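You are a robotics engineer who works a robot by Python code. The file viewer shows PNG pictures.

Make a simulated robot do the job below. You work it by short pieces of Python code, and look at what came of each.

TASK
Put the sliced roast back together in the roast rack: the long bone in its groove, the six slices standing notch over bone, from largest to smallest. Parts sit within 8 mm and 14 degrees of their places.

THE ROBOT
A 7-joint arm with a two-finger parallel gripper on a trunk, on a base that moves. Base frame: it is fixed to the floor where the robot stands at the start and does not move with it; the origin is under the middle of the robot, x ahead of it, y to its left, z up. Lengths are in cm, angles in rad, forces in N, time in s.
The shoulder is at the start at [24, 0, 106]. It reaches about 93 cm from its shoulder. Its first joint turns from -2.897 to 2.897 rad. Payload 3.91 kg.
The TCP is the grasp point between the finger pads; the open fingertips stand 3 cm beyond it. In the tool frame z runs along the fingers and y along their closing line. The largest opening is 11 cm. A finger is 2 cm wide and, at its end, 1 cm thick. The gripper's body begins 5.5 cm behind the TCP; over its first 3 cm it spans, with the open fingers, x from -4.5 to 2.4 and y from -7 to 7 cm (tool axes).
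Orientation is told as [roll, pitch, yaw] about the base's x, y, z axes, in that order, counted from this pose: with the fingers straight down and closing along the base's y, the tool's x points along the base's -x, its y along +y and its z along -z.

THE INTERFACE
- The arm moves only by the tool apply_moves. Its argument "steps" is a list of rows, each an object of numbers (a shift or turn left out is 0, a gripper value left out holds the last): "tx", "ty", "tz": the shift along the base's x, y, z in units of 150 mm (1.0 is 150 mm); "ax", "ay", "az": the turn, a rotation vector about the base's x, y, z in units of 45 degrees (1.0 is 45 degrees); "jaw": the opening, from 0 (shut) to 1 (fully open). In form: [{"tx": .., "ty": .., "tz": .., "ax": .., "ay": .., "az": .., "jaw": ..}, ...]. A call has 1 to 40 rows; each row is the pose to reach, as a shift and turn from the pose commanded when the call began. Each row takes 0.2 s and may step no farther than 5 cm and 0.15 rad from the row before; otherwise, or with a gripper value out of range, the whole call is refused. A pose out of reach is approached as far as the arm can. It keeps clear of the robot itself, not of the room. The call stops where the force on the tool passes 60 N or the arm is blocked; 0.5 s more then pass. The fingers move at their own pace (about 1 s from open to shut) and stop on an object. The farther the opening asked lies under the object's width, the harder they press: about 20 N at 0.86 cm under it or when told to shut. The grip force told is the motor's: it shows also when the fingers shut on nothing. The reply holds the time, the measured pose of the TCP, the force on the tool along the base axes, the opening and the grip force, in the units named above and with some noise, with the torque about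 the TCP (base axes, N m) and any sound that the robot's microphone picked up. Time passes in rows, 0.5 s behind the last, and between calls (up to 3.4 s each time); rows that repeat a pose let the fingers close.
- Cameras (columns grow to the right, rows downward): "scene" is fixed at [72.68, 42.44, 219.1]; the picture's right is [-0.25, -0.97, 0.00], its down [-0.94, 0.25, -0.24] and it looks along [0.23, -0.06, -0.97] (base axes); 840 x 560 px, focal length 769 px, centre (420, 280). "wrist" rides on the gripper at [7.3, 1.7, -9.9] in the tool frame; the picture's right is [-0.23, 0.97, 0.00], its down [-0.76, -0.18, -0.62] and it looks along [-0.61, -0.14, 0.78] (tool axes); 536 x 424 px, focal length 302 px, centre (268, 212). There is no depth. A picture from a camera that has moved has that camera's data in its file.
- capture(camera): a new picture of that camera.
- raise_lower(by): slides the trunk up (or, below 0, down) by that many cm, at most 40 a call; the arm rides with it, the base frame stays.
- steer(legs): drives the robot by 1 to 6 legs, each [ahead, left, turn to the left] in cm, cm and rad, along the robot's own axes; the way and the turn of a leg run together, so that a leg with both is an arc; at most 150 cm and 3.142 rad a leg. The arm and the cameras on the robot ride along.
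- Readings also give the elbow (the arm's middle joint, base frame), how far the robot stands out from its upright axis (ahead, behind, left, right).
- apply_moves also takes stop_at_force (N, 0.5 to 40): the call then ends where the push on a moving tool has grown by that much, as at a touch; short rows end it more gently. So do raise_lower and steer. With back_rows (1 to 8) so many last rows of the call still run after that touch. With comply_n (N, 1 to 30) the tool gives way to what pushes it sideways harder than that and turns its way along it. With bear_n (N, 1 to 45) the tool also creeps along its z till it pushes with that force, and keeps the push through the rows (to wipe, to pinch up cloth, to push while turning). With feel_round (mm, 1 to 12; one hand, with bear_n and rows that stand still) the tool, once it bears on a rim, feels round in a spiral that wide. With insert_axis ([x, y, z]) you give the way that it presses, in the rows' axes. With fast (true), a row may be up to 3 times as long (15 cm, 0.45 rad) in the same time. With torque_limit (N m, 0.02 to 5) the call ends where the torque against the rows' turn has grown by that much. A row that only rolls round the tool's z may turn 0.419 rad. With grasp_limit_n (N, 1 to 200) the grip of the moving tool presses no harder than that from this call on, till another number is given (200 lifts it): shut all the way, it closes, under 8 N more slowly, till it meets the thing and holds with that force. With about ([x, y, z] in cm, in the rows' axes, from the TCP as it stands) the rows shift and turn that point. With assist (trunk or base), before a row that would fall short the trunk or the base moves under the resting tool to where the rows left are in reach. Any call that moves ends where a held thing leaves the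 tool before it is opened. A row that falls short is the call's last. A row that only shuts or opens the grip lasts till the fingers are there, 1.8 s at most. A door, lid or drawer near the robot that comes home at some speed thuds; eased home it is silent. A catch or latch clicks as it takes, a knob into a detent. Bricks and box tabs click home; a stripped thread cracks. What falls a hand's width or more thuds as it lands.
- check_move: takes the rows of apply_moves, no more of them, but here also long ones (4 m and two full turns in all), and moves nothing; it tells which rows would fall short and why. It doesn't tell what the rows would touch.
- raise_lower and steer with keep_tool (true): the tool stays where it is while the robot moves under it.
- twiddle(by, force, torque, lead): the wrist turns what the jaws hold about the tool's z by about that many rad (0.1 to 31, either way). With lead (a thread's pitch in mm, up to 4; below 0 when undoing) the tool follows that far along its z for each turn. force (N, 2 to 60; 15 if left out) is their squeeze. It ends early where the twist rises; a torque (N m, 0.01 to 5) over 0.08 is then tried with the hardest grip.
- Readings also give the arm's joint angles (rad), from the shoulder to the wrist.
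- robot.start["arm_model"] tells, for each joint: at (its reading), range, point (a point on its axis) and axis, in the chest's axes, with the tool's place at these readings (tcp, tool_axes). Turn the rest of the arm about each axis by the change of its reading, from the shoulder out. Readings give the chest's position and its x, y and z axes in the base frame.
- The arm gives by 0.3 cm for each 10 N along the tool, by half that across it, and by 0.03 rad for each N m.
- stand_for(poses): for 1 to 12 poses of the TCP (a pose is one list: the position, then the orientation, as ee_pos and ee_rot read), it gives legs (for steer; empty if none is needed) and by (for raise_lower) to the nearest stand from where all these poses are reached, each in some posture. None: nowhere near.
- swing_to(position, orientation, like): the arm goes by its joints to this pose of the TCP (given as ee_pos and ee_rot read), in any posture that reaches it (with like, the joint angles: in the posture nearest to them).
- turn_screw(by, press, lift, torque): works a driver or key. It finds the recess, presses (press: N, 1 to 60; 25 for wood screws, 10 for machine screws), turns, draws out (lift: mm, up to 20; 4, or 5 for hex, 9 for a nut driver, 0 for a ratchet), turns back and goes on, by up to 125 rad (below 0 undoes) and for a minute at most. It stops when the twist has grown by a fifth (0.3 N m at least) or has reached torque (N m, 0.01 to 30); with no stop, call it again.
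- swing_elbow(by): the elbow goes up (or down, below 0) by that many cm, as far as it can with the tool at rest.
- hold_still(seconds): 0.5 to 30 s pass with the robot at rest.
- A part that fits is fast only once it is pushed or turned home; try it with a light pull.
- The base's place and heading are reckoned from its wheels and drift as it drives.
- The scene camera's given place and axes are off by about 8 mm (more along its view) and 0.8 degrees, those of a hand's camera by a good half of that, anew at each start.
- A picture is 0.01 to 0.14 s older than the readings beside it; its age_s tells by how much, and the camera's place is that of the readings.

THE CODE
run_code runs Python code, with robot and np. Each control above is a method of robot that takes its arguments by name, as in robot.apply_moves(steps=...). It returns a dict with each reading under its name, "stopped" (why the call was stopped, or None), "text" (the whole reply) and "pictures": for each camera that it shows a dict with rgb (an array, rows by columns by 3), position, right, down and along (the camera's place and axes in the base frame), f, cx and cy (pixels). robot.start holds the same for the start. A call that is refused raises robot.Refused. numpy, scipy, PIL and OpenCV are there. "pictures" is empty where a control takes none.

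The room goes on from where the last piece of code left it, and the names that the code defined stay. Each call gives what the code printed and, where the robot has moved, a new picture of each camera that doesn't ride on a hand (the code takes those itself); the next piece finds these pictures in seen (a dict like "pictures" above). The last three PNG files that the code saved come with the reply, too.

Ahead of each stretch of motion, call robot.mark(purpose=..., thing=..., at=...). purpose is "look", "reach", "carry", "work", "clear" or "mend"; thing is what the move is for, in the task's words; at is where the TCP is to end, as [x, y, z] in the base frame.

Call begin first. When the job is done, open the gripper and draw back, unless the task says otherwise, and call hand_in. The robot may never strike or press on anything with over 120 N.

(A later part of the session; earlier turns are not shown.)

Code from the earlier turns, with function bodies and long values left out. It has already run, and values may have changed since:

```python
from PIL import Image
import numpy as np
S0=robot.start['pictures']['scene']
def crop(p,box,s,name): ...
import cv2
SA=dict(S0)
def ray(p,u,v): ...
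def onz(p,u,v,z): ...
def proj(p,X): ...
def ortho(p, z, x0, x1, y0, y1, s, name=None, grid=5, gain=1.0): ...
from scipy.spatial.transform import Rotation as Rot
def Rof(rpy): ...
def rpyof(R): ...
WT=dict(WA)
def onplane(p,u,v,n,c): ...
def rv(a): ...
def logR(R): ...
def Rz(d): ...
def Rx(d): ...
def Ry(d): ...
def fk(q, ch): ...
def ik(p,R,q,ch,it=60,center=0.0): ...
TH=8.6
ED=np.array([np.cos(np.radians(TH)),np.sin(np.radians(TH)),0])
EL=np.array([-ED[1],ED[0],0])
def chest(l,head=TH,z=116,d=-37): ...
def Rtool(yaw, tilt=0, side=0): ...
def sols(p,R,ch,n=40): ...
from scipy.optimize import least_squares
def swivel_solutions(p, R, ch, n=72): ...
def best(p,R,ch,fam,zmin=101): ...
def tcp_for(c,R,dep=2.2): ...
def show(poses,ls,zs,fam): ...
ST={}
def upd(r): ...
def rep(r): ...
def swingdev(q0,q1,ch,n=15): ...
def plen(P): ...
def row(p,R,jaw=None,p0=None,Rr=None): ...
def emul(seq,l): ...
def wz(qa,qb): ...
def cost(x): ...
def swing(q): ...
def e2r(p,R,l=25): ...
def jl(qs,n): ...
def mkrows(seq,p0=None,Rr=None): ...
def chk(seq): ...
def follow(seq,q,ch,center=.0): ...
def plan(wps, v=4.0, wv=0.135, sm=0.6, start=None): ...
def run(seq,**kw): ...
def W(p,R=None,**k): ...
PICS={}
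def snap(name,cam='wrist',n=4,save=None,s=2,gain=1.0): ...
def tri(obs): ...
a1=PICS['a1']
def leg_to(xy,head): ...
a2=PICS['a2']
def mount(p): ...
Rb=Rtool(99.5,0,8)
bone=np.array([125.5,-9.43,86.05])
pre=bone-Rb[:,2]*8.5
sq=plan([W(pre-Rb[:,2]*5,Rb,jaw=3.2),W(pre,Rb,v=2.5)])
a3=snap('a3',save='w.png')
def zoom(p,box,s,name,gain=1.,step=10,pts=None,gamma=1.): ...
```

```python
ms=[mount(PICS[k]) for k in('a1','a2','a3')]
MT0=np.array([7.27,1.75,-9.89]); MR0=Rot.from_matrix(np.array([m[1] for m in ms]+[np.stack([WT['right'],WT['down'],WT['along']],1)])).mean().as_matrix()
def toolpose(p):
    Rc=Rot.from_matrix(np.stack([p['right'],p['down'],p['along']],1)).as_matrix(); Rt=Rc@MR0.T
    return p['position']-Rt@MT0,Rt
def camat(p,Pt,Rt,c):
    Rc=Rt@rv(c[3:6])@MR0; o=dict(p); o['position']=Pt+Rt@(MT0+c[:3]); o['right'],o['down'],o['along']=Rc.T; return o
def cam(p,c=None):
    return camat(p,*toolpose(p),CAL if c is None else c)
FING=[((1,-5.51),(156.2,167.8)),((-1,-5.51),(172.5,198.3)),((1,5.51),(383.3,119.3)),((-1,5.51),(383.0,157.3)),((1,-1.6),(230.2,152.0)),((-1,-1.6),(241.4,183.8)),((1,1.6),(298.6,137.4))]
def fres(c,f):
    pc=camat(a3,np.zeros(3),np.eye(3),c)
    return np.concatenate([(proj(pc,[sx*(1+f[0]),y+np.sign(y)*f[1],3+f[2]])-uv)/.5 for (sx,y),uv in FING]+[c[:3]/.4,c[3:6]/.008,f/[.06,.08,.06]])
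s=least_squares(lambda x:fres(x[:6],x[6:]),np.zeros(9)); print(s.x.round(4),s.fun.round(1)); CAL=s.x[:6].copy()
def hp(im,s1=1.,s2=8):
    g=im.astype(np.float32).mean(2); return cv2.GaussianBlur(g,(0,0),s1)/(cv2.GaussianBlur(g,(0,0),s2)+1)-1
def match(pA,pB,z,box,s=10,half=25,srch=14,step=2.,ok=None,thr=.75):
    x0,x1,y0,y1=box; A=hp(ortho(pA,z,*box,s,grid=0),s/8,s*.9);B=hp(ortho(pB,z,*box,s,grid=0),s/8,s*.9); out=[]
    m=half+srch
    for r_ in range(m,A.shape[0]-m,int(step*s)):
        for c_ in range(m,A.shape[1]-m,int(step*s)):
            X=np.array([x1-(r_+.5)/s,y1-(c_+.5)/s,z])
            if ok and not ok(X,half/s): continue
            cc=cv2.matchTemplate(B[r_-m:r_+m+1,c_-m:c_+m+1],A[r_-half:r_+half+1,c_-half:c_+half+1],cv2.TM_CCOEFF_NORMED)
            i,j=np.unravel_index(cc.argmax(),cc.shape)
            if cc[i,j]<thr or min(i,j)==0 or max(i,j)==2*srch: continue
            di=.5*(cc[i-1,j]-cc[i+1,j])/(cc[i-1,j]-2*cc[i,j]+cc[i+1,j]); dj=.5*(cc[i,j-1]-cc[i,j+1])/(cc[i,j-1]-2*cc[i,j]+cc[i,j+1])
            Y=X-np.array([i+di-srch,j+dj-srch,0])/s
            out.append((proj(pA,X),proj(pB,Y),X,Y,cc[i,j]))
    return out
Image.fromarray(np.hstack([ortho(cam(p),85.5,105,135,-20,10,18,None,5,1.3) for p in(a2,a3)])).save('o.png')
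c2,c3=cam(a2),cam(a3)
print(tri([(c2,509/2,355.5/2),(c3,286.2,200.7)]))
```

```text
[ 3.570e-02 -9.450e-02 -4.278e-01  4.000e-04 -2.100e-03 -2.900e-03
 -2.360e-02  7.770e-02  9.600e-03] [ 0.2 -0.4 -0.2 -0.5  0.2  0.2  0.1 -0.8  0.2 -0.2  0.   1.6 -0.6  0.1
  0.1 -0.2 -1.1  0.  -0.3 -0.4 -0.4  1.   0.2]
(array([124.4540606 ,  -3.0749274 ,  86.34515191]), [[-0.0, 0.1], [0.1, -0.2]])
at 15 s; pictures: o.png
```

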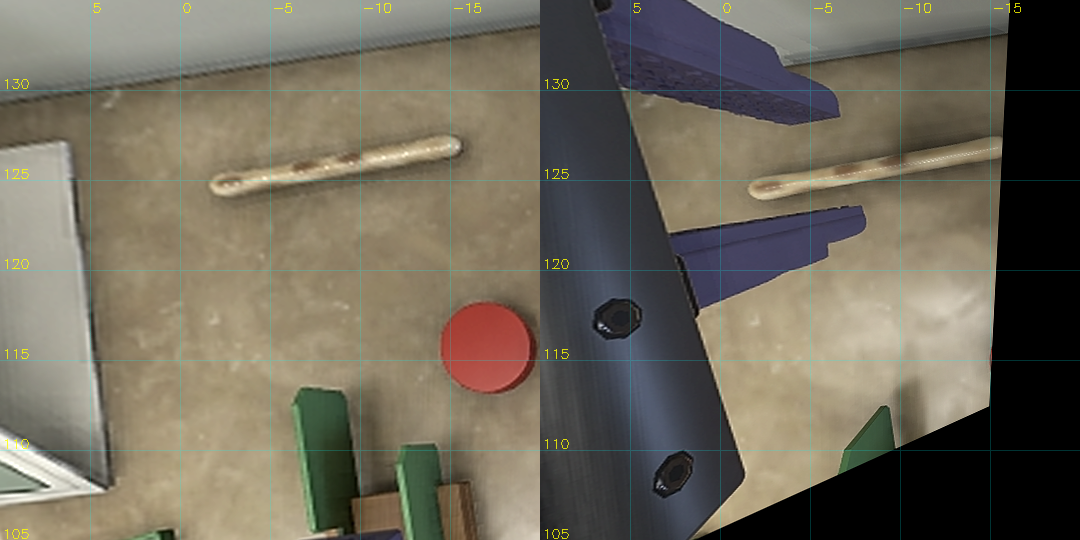

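```python
mm=match(c2,c3,85.6,(108,121,-14,2),s=12,half=18,srch=8,step=1.5,thr=.7)
Xs=np.array([tri([(c2,*m[0]),(c3,*m[1])])[0] for m in mm]); print(len(mm),np.round(Xs[:,2],2),np.median(Xs[:,2]))
zb=86.3
e1=onz(c2,455/2,207/2,zb); e2=onz(c3,286.2,200.7,zb); print(e1,e2,(e1+e2)/2,np.degrees(np.arctan2(e1[0]-e2[0],e2[1]-e1[1])))
for a,b in[((258.3,120),(275.8,120)),((269.5,160),(284.6,160)),((277.8,197),(294.2,197))]:
    A,B=onz(c3,*a,zb),onz(c3,*b,zb); print((A+B)/2,abs((A-B)@[.986,.165,0]))
print(toolpose(a3)[0],ST['p'])
```

```text
11 [85.66 85.79 85.75 85.65 85.58 85.69 85.73 85.78 85.7  85.72 85.74] 85.7218951672048
[126.55168266 -15.40937065  86.3       ] [124.4645575   -3.02255613  86.3       ] [125.50812008  -9.21596339  86.3       ] 9.564256200146742
[125.52448553  -9.45171166  86.3       ] 1.1030901194718516
[125.0144715   -6.56869265  86.3       ] 1.04028324028256
[124.47402615  -3.37743806  86.3       ] 1.2365653808661807
[124.30914256  -9.54459187  94.42577474] [124.26  -9.59  94.43]
at 15 s; pictures: none, as the robot has not moved
```

```python
ZT=85.72
def sync(name=None,**k):
    # exact tool pose from the wrist camera's (noise-free) place
    p=snap(name or 'tmp',**k); ST['p'],ST['R']=toolpose(p); return p
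ST['p'],ST['R']=toolpose(a3)
Rb=Rtool(99.6,0,5); bone=np.array([125.5,-9.22,86.33])
g=bone+Rb[:,2]*.40-Rb[:,2]*3
sq=plan([W(g-Rb[:,2]*2.0,Rb,jaw=2.4,v=1.6),W(g,Rb,v=.7)])
r=run(sq,stop_at_force=5)
a4=sync('a4',save='w.png'); print(ST['p'],g)
```

```text
stop: None | p [125.15, -9.38, 89.18] rot [-0.09, -0.003, 1.74] | F [-0.5, -0.4, 0.7] M [-0.03, 0.02, 0.02] | open 2.52 grip 0.0 
 q [0.6, 1.435, -1.475, 0.824, -1.751, 1.457, 1.772] elbow [88.57, -19.49, 110.86] base [31.17, -11.08, 0.155] chest [44.97, -8.66, 115.57]
[125.2174926   -9.2800735   89.21313658] [125.27656844  -9.25779062  88.92010622]
at 17 s; pictures: scene, w.png
```

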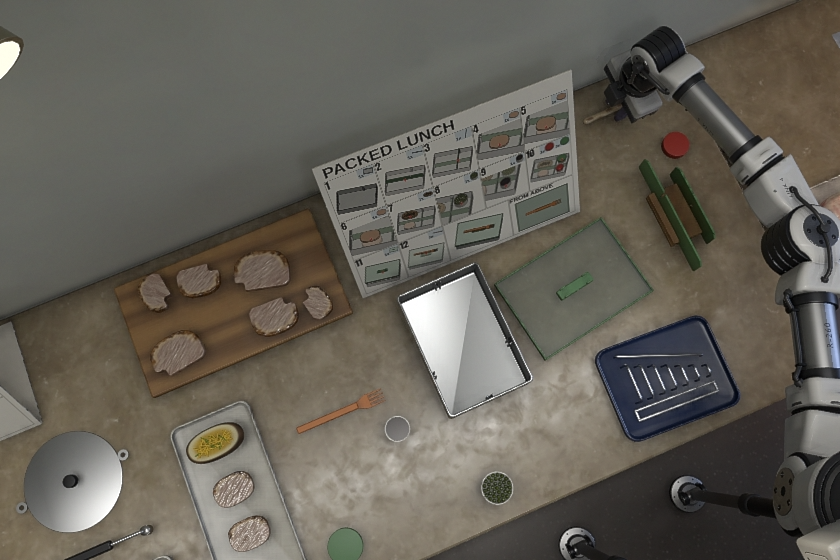

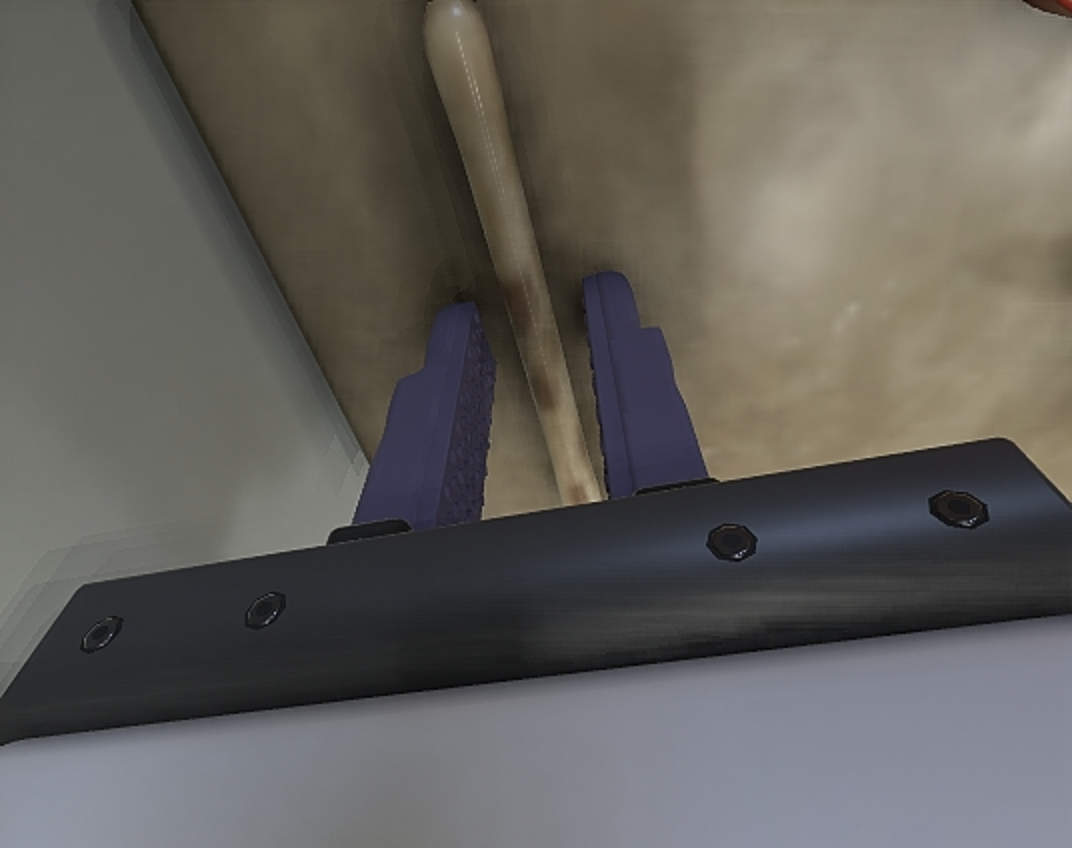

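```python
print(r['text']); print([s[0].round(2).tolist() for s in sq[-4:]],[s[2] for s in sq[-4:]])
a4=sync('a4'); print(ST['p'],g,rpyof(ST['R']))
```

```text
clock: 17.4
ee_pos: [125.15, -9.38, 89.18]
ee_rot: [-0.09, -0.003, 1.74]
wrist_force: [-0.5, -0.4, 0.7]
moment: [-0.03, 0.02, 0.02]
opening: 2.52
gripper_force: 0.0
joint angles: [0.6, 1.435, -1.475, 0.824, -1.751, 1.457, 1.772]
elbow: [88.57, -19.49, 110.86]
joints allow a turn about the tool's z of: [1.222, -4.712]
trunk travel left (down, up): [-67.0, 1.2]
robot x, y, heading: [31.17, -11.08, 0.155]
stands out: [98.3, 34.0, 34.0, 34.0]
chest position: [44.97, -8.66, 115.57]
chest axes: [[0.9885, 0.1511, 0.0003], [-0.1511, 0.9885, 0.0], [-0.0003, 0.0, 1.0]]
[[125.14, -9.28, 90.38], [125.21, -9.27, 89.68], [125.26, -9.26, 89.12], [125.28, -9.26, 88.92]] [np.float64(2.409196764820007), np.float64(2.4000837477784223), np.float64(2.4), np.float64(2.4)]
[125.2174926   -9.2800735   89.21313658] [125.27656844  -9.25779062  88.92010622] [-0.09072487 -0.0019111   1.7408255 ]
at 17 s; pictures: none, as the robot has not moved
```

```python
r=run([((ST['p']+g)/2,Rb,2.4),(g,Rb,2.4),(g,Rb,2.4)],stop_at_force=4)
sync(); print(ST['p'])
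def grip(j,n=None):
    kw={} if n is None else dict(grasp_limit_n=n)
    r=upd(robot.apply_moves(steps=[dict(jaw=j/11)],**kw)); ST['jaw']=j; rep(r); return r
if ST['p'][2]<89.05:
    r=grip(0,12); a5=sync('a5',save='w.png'); print(ST['p'])
```

```text
stop: stopped in row 3: the force on the tool changed by as much as was asked; the commanded pose now lies on the row's line, as far along as the tool got | p [125.08, -9.25, 89.2] rot [-0.079, 0.001, 1.742] | F [0.1, -0.8, 0.2] M [0.01, 0.0, 0.01] | open 2.52 grip 0.0 
 q [0.586, 1.438, -1.478, 0.801, -1.747, 1.468, 1.765] elbow [88.59, -18.99, 111.31] base [31.17, -11.08, 0.155] chest [44.99, -8.66, 115.55]
[125.30259165  -9.31110742  89.08154453]
at 19 s; pictures: scene
```

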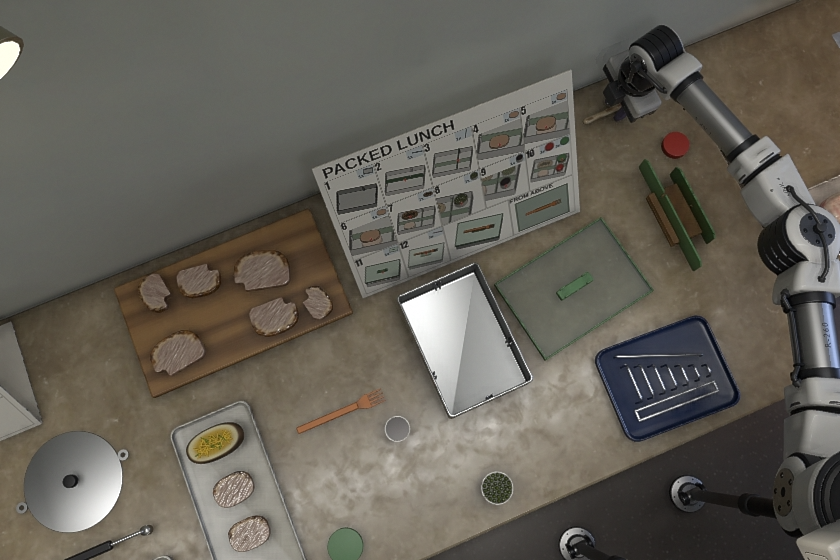

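```python
r=grip(0,12); a5=sync('a5',save='w.png'); print(ST['p'],rpyof(ST['R']))
```

```text
stop: None | p [125.25, -9.36, 89.09] rot [-0.077, -0.001, 1.741] | F [-0.4, -0.4, 0.3] M [0.06, -0.01, -0.04] | open 1.08 grip 10.6 
 q [0.583, 1.438, -1.477, 0.794, -1.747, 1.468, 1.761] elbow [88.53, -18.72, 110.92] base [31.17, -11.08, 0.155] chest [45.0, -8.66, 115.56]
[125.22700896  -9.26950329  88.99816881] [-7.65081509e-02  6.22170376e-04  1.73932142e+00]
at 20 s; pictures: scene, w.png
```

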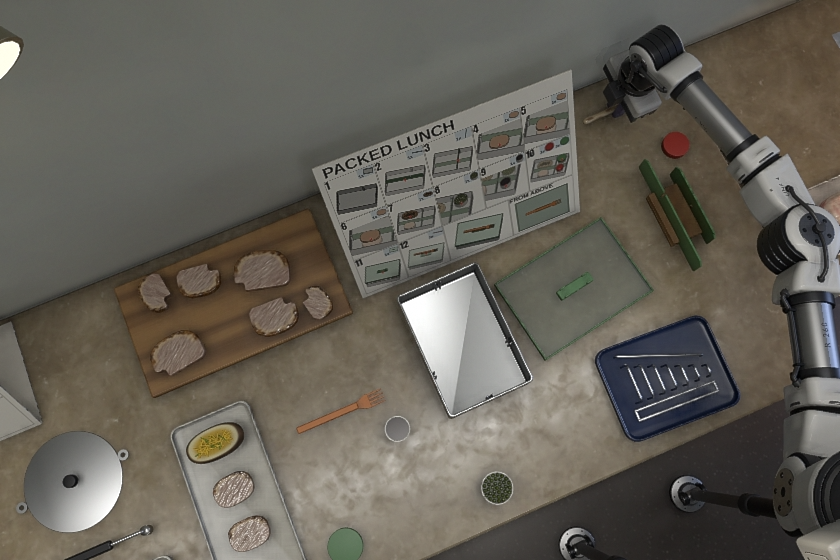

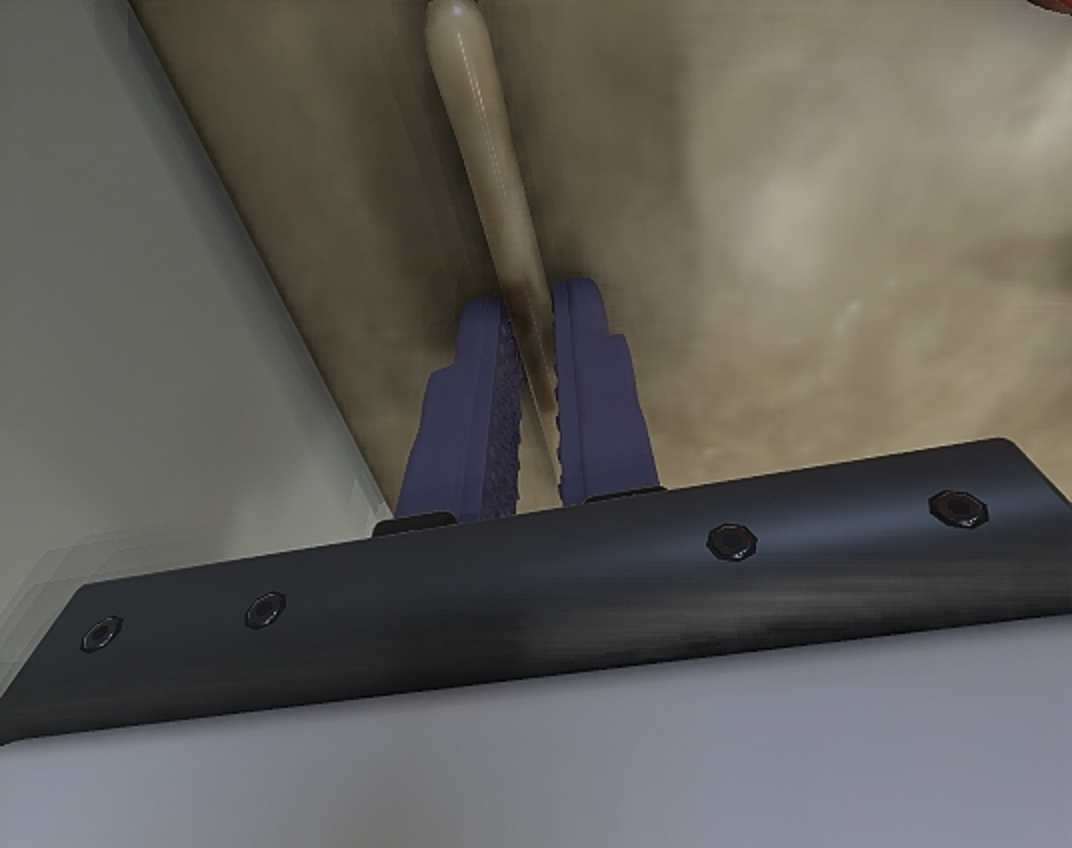

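```python
ZT=85.76
def scam(p,x):
    o=dict(p); Rc=rv(x[3:6])@Rot.from_matrix(np.stack([S0['right'],S0['down'],S0['along']],1)).as_matrix()
    o['position']=S0['position']+x[:3]; o['right'],o['down'],o['along']=Rc.T; return o
c1=cam(a1)
feats=[((601,219),(405,432),(748,394)),((652.5,290),(546,371),(995,347)),((579.5,212),(398,454),(712,422)),((667.5,55),(32,254),(335,100)),((646.3,95.3),(138,316),(455,207)),((676,144.5),(214,279),(612,171))]
obsS=[(f[0],tri([(c1,f[1][0]/2,f[1][1]/2),(c2,f[2][0]/2,f[2][1]/2)])[0]) for f in feats]+[((587,121),np.array([124.46,-3.03,86.38]))]
print([o[1].round(1).tolist() for o in obsS])
def sres(x): 
    p=scam(SA,x); return np.concatenate([(proj(p,X)-uv)/1. for uv,X in obsS]+[x[:3]/[.6,.6,1.],x[3:]/.012])
s=least_squares(sres,np.zeros(6)); SC=s.x; print(SC.round(3),s.fun.round(1))
sc=scam(SA,SC)
ortho(sc,ZT+3,92,124,44,90,28,'o.png',5,1.5)
ortho(sc,ZT+.6,64,90,-16,12,36,'rack.png',2,1.3)
print([onz(sc,u/2,v/2,ZT).round(1).tolist() for u,v in[(1680,736),(845,1118),(0,640),(630,383),(724,596),(1159,424)]])
```

```text
[[105.6, -0.2, 87.0], [90.5, -4.9, 86.8], [108.0, 3.1, 86.4], [133.4, -22.5, 86.0], [126.5, -15.4, 86.6], [115.5, -17.6, 87.2], [124.5, -3.0, 86.4]]
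[ 0.153 -0.247 -0.111  0.002  0.014  0.003] [ 0.7 -1.4  0.8  1.1  0.2 -1.7  0.6  1.1 -0.9  0.5  0.6  0.2 -1.9  0.1
  0.3 -0.4 -0.1  0.2  1.1  0.2]
[[69.5, -32.3, 85.8], [57.3, 45.6, 85.8], [114.3, 107.5, 85.8], [123.7, 48.7, 85.8], [102.3, 45.0, 85.8], [107.9, 3.0, 85.8]]
at 20 s; pictures: o.png, rack.png
```

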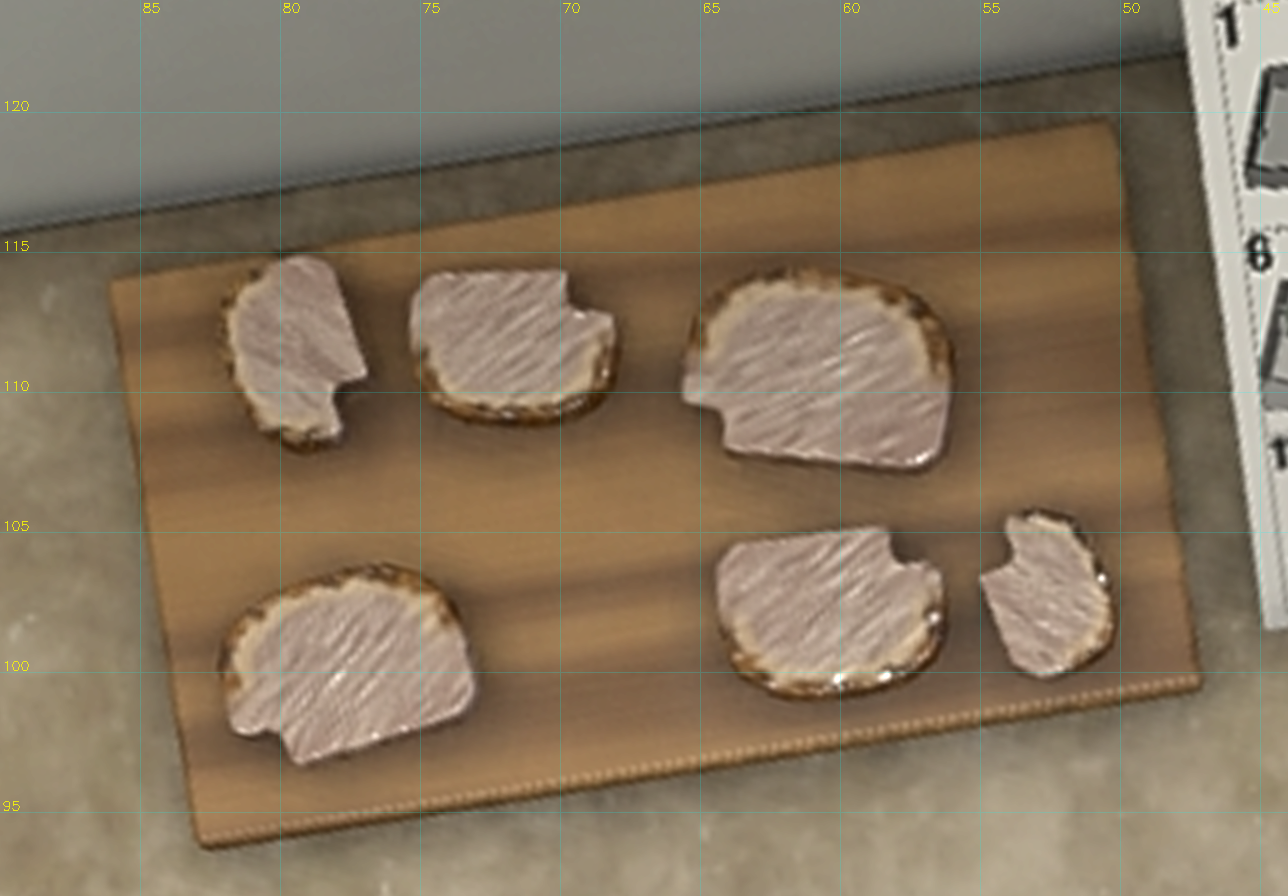

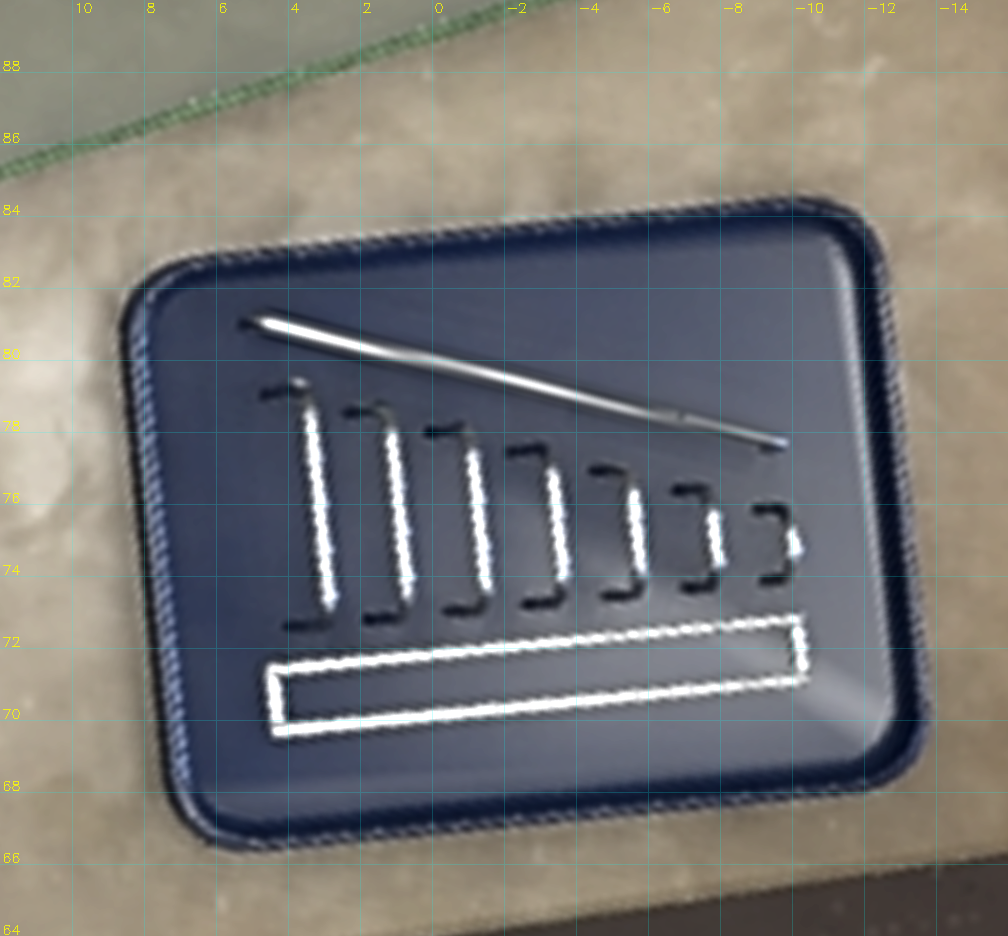

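```python
def chest(l,head=TH,z=115.56,d=29.2):
    b=ED*d+EL*l
    return (b+Rz(head)@np.array([14.05,0,0])+[0,0,z],head)
zs=ZT+2.3
pk={'bone':([71.3,-2.9,87],Rtool(96,0,8)),'A1':([110.8,60.8,zs],Rtool(175,-12)),'A2':([110.8,60.8,zs],Rtool(5,45)),'B1':([100.3,77.7,zs],Rtool(198,-15)),'B2':([101,72,zs],Rtool(-10,45)),'C':([102.2,60.4,zs],Rtool(7,45)),'D':([111.7,71.8,zs],Rtool(0,45)),'E1':([111.5,79.7,zs],Rtool(16,28)),'E2':([103,60,zs],Rtool(-65,45)),'F1':([102.8,52.6,zs],Rtool(112,-20)),
 'pA':([75,3.3,89],Rtool(-84,-45)),'pD':([75,-3.5,89],Rtool(-84,-45)),'pF':([74.5,-8,88.5],Rtool(-84,-45)),'pFup':([74.5,-8,98],Rtool(-84,-45))}
show(pk,[18,22,25,28,31],[115.56],(-1,1))
```

```text
z 115.56 l 18  bone:0.23 A1:0.59 A2:0.51 B1:0.65 B2:0.54 C:0.47 D:0.58 E1: --  E2:0.29 F1:0.46 pA:0.56 pD:0.48 pF:0.43 pFup:0.33
z 115.56 l 22  bone:0.35 A1:0.59 A2:0.50 B1:0.64 B2:0.52 C:0.45 D:0.55 E1:0.62 E2:0.30 F1:0.45 pA:0.48 pD:0.43 pF:0.41 pFup:0.29
z 115.56 l 25  bone:0.44 A1:0.59 A2:0.49 B1:0.64 B2:0.51 C:0.43 D:0.54 E1:0.71 E2:0.30 F1:0.44 pA:0.48 pD:0.41 pF:0.33 pFup:0.23
z 115.56 l 28  bone:0.54 A1:0.60 A2:0.49 B1:0.63 B2:0.50 C:0.41 D:0.53 E1:0.70 E2:0.31 F1:0.44 pA:0.45 pD:0.36 pF:0.29 pFup:0.19
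z 115.56 l 31  bone:0.62 A1:0.60 A2:0.47 B1:0.63 B2:0.49 C:0.38 D:0.52 E1:0.70 E2:0.31 F1:0.43 pA:0.41 pD:0.30 pF:0.18 pFup:0.11
at 20 s; pictures: none, as the robot has not moved
```

```python
robot.mark(purpose='carry',thing='the long bone',at=[71.0,-2.9,89.5])
Rg=Rtool(96,0,8)
sq=plan([W(ST['p']+[-.5,0,4],v=1.8),W(ST['p']+[-4,-1,13],Rb),W([88,-30,106],Rg)],sm=.8)
print(len(sq),chk(sq)); r=run(sq)
a6=sync('a6',save='w.png')
if not r['stopped'] and .8<r['opening']<1.4:
    b2=(ED*29.2+EL*23)[:2]; lg=leg_to(b2,TH); print(b2,lg)
    r=upd(robot.steer(legs=[lg])); rep(r)
    b1_=sync('b1',save='w2.png'); snap('s3','scene')
```

```text
17 every row is in reach
stop: None | p [87.91, -30.03, 106.06] rot [-0.14, -0.001, 1.676] | F [0.2, -0.5, -0.1] M [-0.01, 0.0, -0.05] | open 1.07 grip 11.6 
 q [1.878, 1.585, -1.267, 2.178, -1.433, 1.681, 1.932] elbow [52.71, -42.9, 117.47] base [31.17, -11.08, 0.155] chest [44.97, -8.63, 115.57]
[25.43237343 27.10782879] [0.1319579263160087, 38.61626858524239, -0.004901684328487671]
stop: None | p [82.18, 7.17, 106.02] rot [-0.14, 0.002, 1.669] | F [0.1, -0.1, 0.3] M [0.01, 0.0, -0.02] | open 1.07 grip 12.2 
 q [1.878, 1.585, -1.267, 2.176, -1.435, 1.681, 1.934] elbow [46.63, -5.91, 117.24] base [25.78, 26.97, 0.147] chest [39.26, 29.03, 115.6]
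at 28 s; pictures: scene, w.png, w2.png
```

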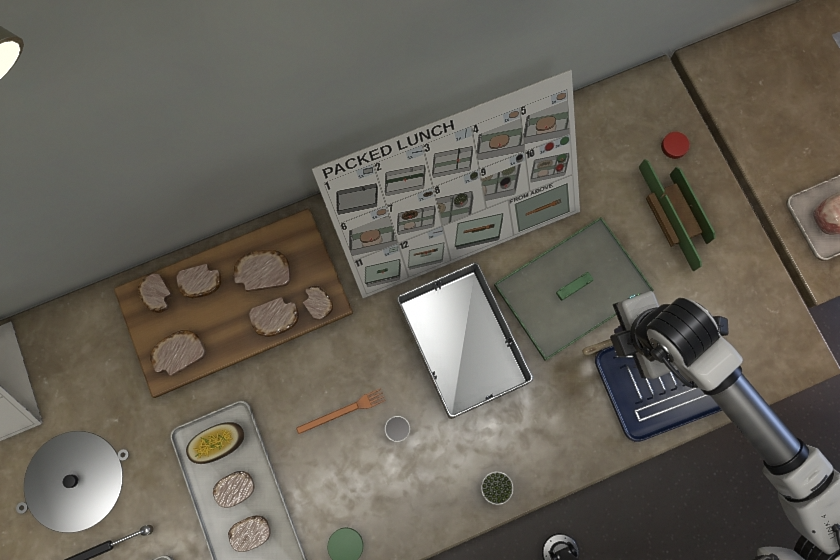

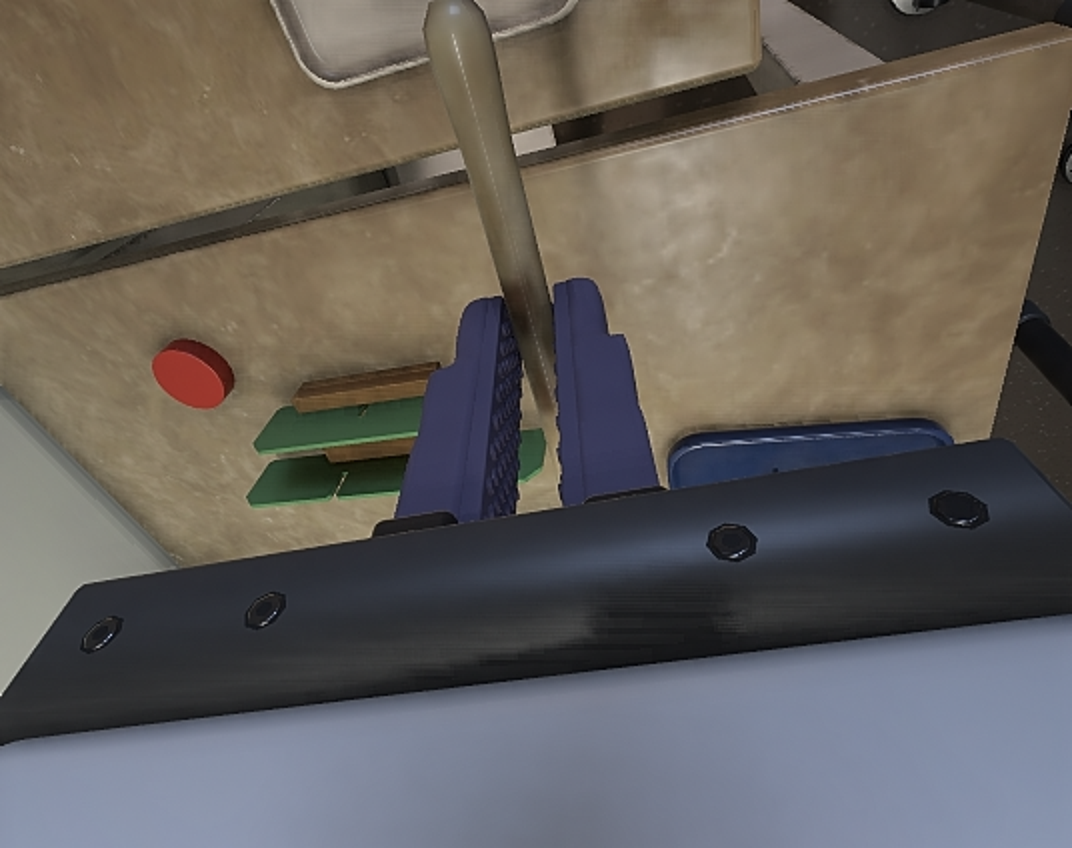

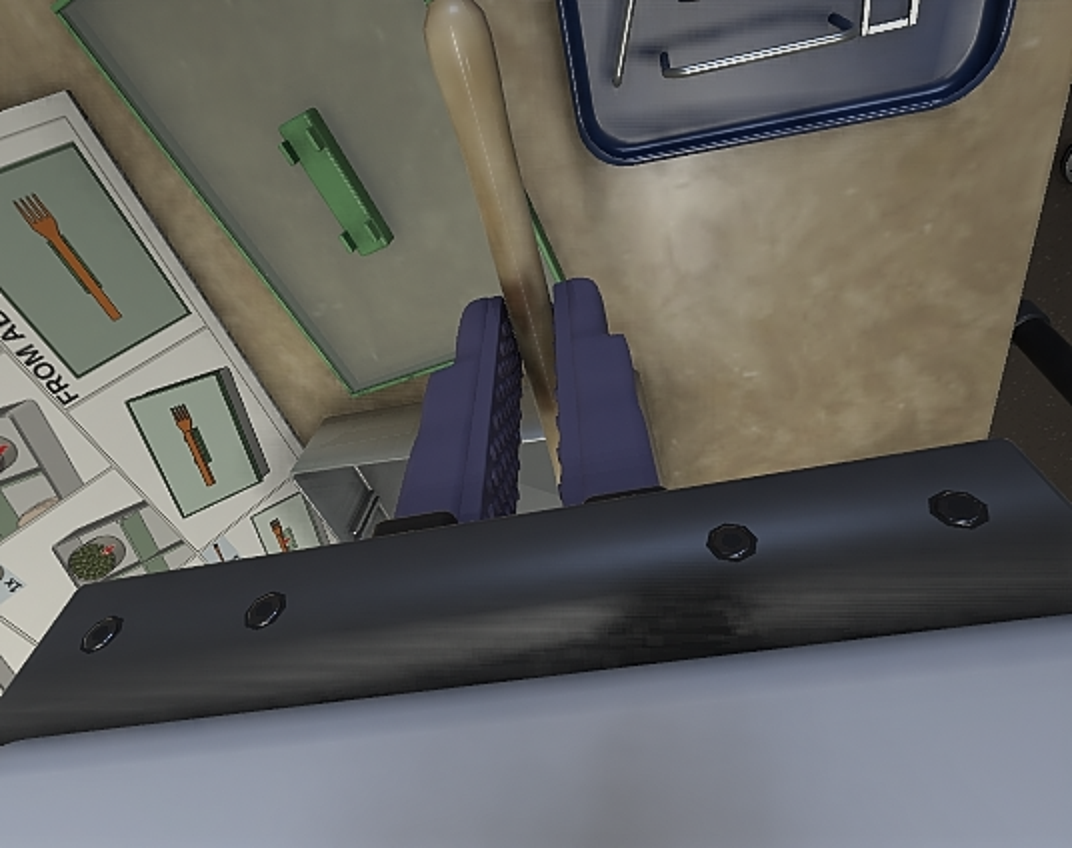

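```python
sq=plan([W([73,-2.5,101],Rg),W([70.1,-3.3,97.0],Rg,v=2.5)],sm=.7)
print(len(sq),chk(sq)); r=run(sq)
b2_=sync('b2',save='w.png',gain=1.2); print(ST['p'])
```

```text
8 would fall short: row 5, 6, 7, 8 (row 5: the arm would meet the robot's body; short by 3.3 cm and 0.0 rad; another posture of the arm reaches the last pose; with assist the robot looks for a place from which the rows are in reach)
stop: None | p [74.87, -0.22, 102.09] rot [-0.14, 0.002, 1.669] | F [0.5, -0.4, 0.5] M [0.0, 0.0, 0.01] | open 1.07 grip 12.3 
 q [2.047, 1.201, -1.147, 2.196, -1.667, 1.983, 1.656] elbow [41.31, -2.94, 103.81] base [25.78, 27.0, 0.147] chest [39.29, 28.86, 115.43]
[ 74.9129372   -0.23958008 101.96698047]
at 30 s; pictures: scene, w.png
```

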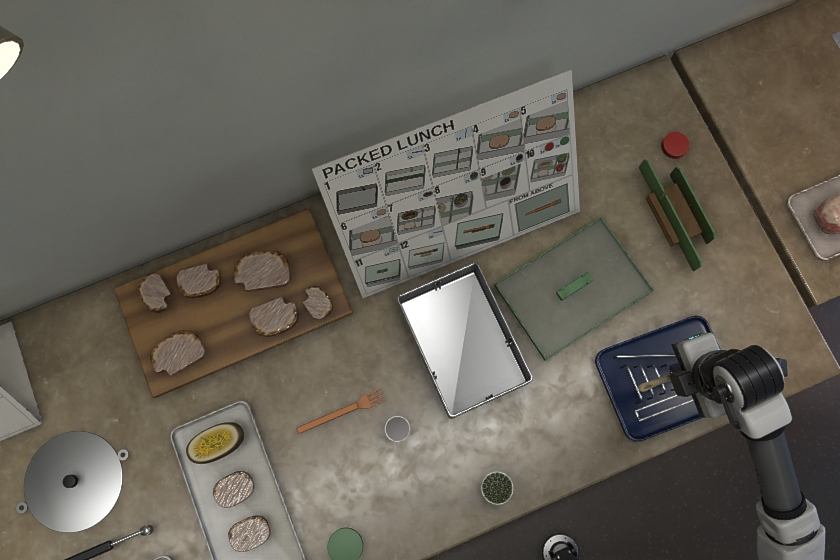

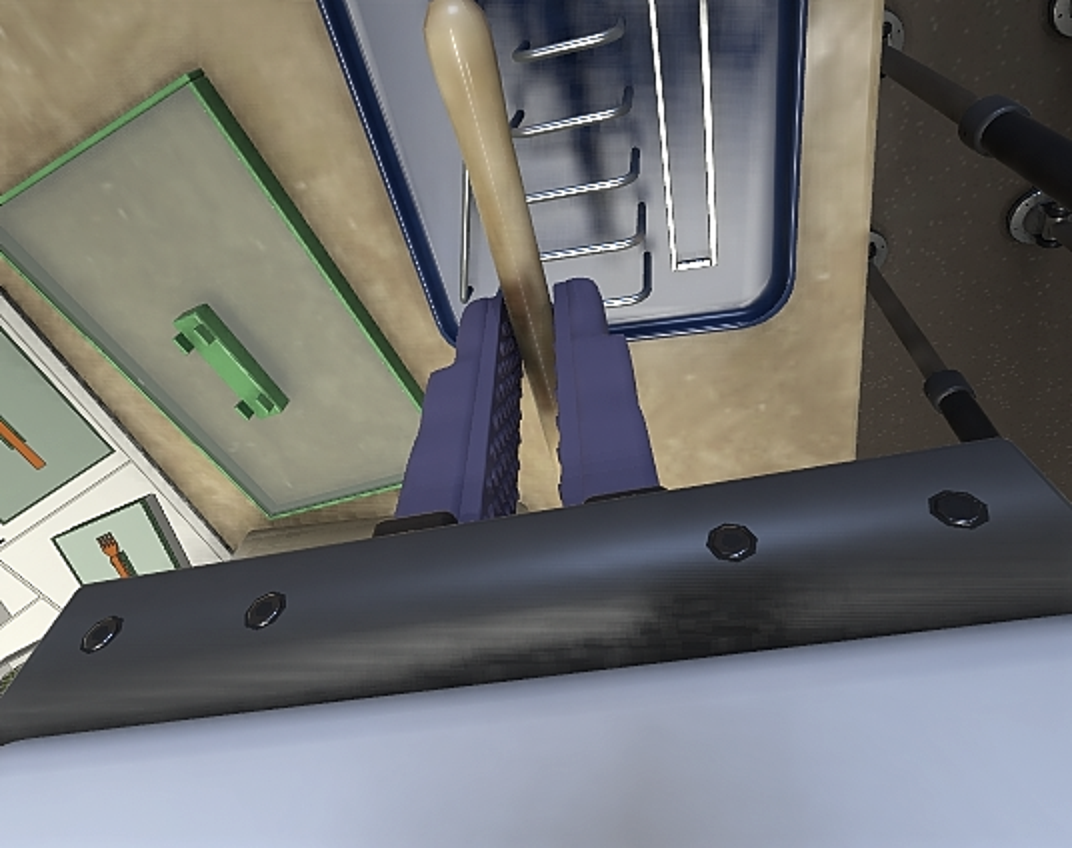

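```python
print([onz(sc,u,v,6).round(1).tolist() for u,v in[(688,493),(577,545),(561,550)]])
SH=ST['ch'][0]+Rz(ST['ch'][1])@[10,0,0]; print(SH)
def emu(seq,sh,head):
    M=Rz(ST['ch'][1]-head); return [(M@(np.array(p,float)-sh)+SH,M@R) for p,R in seq]
RA=Rtool(-84,-45)
def T(c,R): return (tcp_for(c,R),R)
tseq=[([72,-2,99],Rg),([70.9,-2.9,89.5],Rg),([72,0,100],Rg),([92,35,103],Rtool(150,0)),T(*pk['A1']),([108,60,94],Rtool(270,0)),([108,60,94],Rtool(365,0)),T(*pk['A2']),([92,40,103],Rtool(320,10)),T([75,3.3,97],RA),T([75,3.3,89],RA),T([74.5,-8,88.5],RA),T([74.5,-8,97],RA)]
for head in(-5,-12,-20,-28):
    print(head,chk(emu(tseq,SH,head)))
```

```text
[[46.4, -25.2, 6.0], [41.2, 7.4, 6.0], [41.0, 11.8, 6.0]]
[ 49.18620856  30.29703029 115.43      ]
-5 would fall short: row 2 (row 2: the arm would meet the robot's body; short by 1.2 cm and 0.0 rad; another posture of the arm reaches the last pose; with assist the robot looks for a place from which the rows are in reach)
-12 every row is in reach
-20 every row is in reach
-28 every row is in reach
at 30 s; pictures: scene
```

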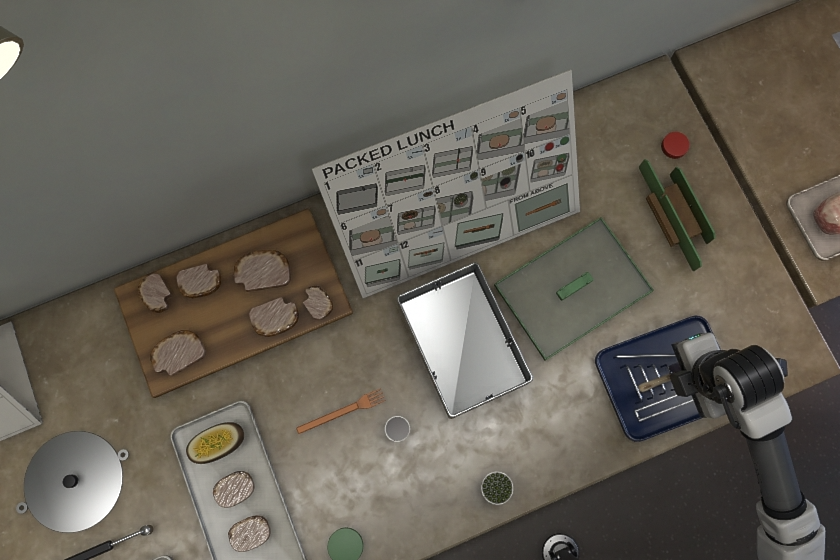

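```python
head=-17; sh=ED*52.3+EL*24.5+[0,0,SH[2]]
t2=[([72,-2,99],Rg),([70.9,-2.9,89.5],Rg),([72,0,100],Rg),([92,35,103],Rtool(150,0)),T(*pk['B1']),([100,72,94],Rtool(270,0)),T(*pk['B2']),T(*pk['D']),T(*pk['E1']),T(*pk['E2']),T([74.5,-8,88.5],RA),T([74.5,-8,97],RA)]
c1_,c2_=chk(emu(tseq,sh,head)),chk(emu(t2,sh,head)); print(c1_,c2_)
bxy=(sh-Rz(head)@[23.85,0,0])[:2]; lg=leg_to(bxy,head); print(bxy,bxy@ED[:2],lg)
if c1_.startswith('every') and c2_.startswith('every'):
    r=upd(robot.steer(legs=[lg],keep_tool=True)); rep(r)
    b3=sync('b3',save='w.png',gain=1.2); print(ST['p'])
```

```text
every row is in reach every row is in reach
[25.24047438 39.01829496] 30.791294245238028 [-1.448634394246044, 12.042840291937571, -0.443705972839036]
stop: None | p [74.74, -0.75, 102.11] rot [-0.14, -0.001, 1.673] | F [-0.1, -0.2, 0.2] M [0.0, 0.0, 0.02] | open 1.07 grip 11.8 
 q [1.606, 1.283, -1.199, 2.131, -1.641, 1.892, 1.623] elbow [39.41, -2.37, 106.45] base [25.0, 38.56, -0.304] chest [38.44, 34.5, 115.53]
[ 74.93528967  -0.68225263 101.98157332]
at 34 s; pictures: scene, w.png
```

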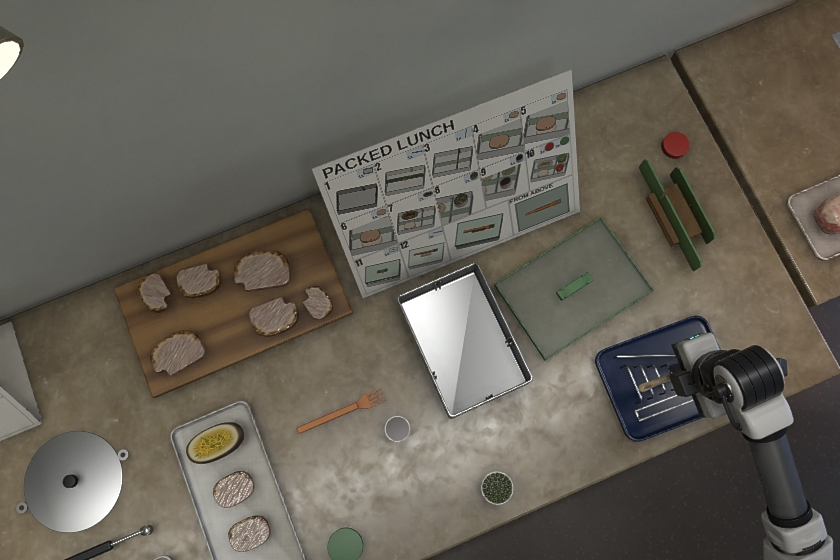

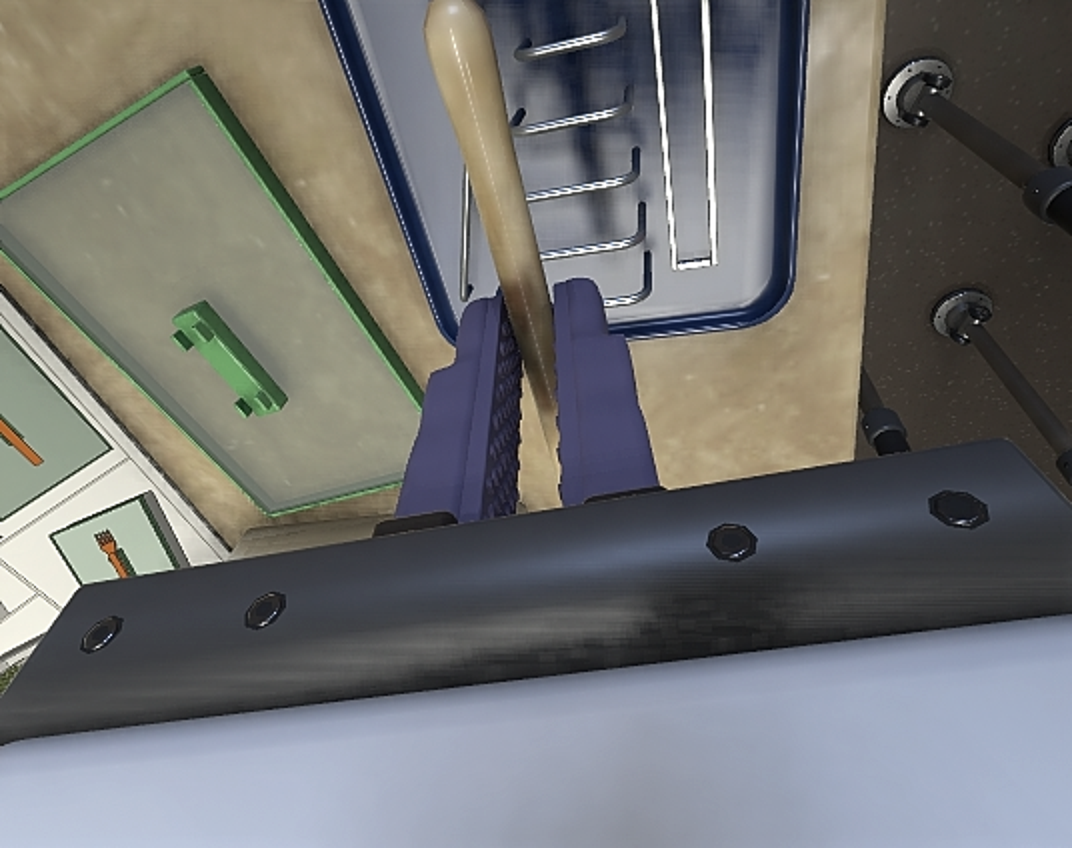

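```python
def go(wps,sm=.7,v=4.0,**kw):
    sq=plan(wps,sm=sm,v=v); c=chk(sq[::-1][::int(np.ceil(len(sq)/38))][::-1])
    if not c.startswith('every'): print('NOT RUN:',c); raise RuntimeError(c)
    print(len(sq),'rows'); return run(sq,**kw)
cb3=cam(b3)
print([onz(cb3,u/2,v/2,ZT+.8).round(2).tolist() for u,v in[(674,267),(714,262),(654,0),(705,0)]])
r=go([W([70.4,-3.5,95.5],Rg,v=2.5)])
b4=sync('b4',save='w.png',gain=1.2); print(ST['p'])
```

```text
[[71.5, 4.05, 86.56], [69.8, 3.92, 86.56], [72.31, -5.82, 86.56], [70.61, -5.62, 86.56]]
6 rows
stop: None | p [70.25, -3.55, 95.57] rot [-0.14, 0.002, 1.678] | F [0.6, 0.9, 0.2] M [-0.01, 0.0, -0.01] | open 1.07 grip 12.0 
 q [1.822, 1.361, -1.44, 2.15, -1.662, 1.655, 1.464] elbow [32.37, -0.26, 108.09] base [24.99, 38.55, -0.304] chest [38.27, 34.58, 115.2]
[70.26150022 -3.64796443 95.51255245]
at 35 s; pictures: scene, w.png
```

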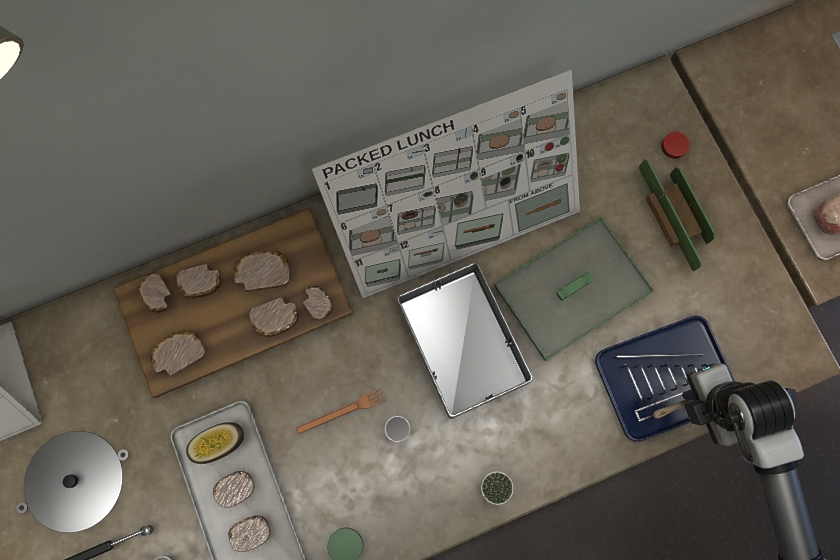

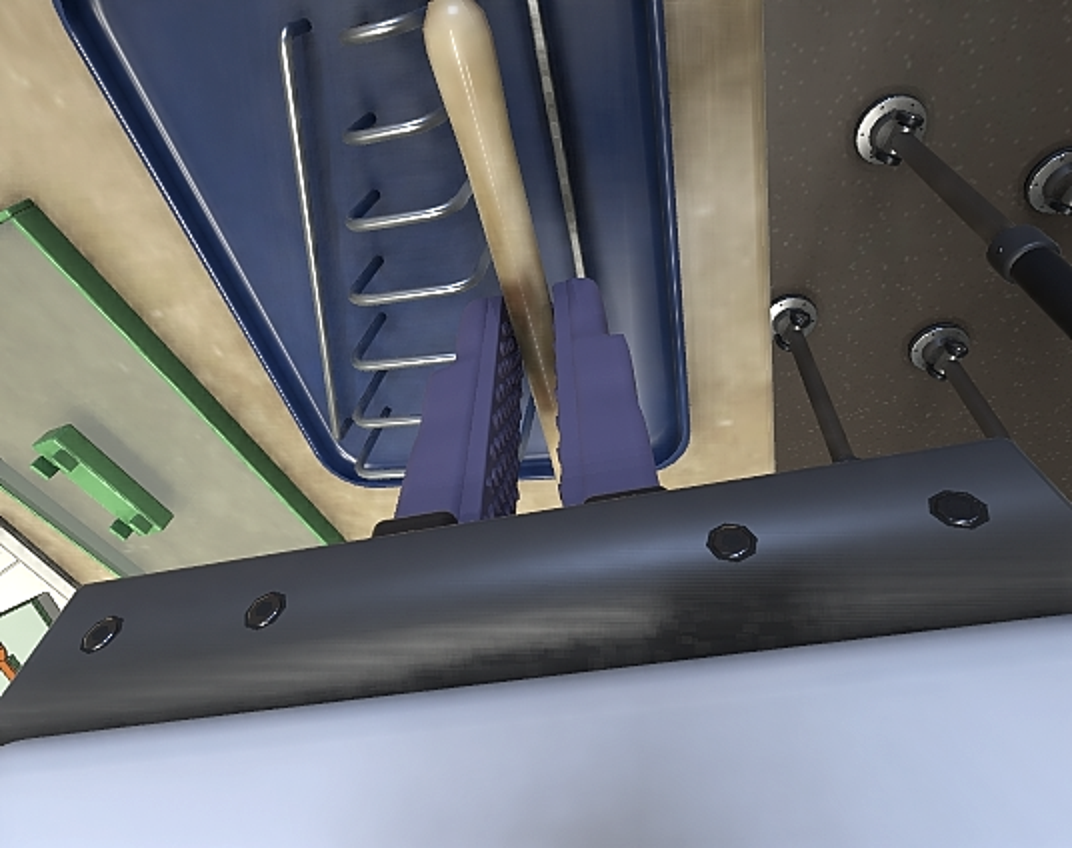

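```python
zoom(b4,(120,0,330,250),5,'z1.png',1.2,20)
zoom(b3,(215,0,410,175),6,'z2.png',1.1,20)
zoom(b1_,(280,0,510,90),5,'z3.png',1.3,20)
```

```text
at 35 s; pictures: z1.png, z2.png, z3.png
```

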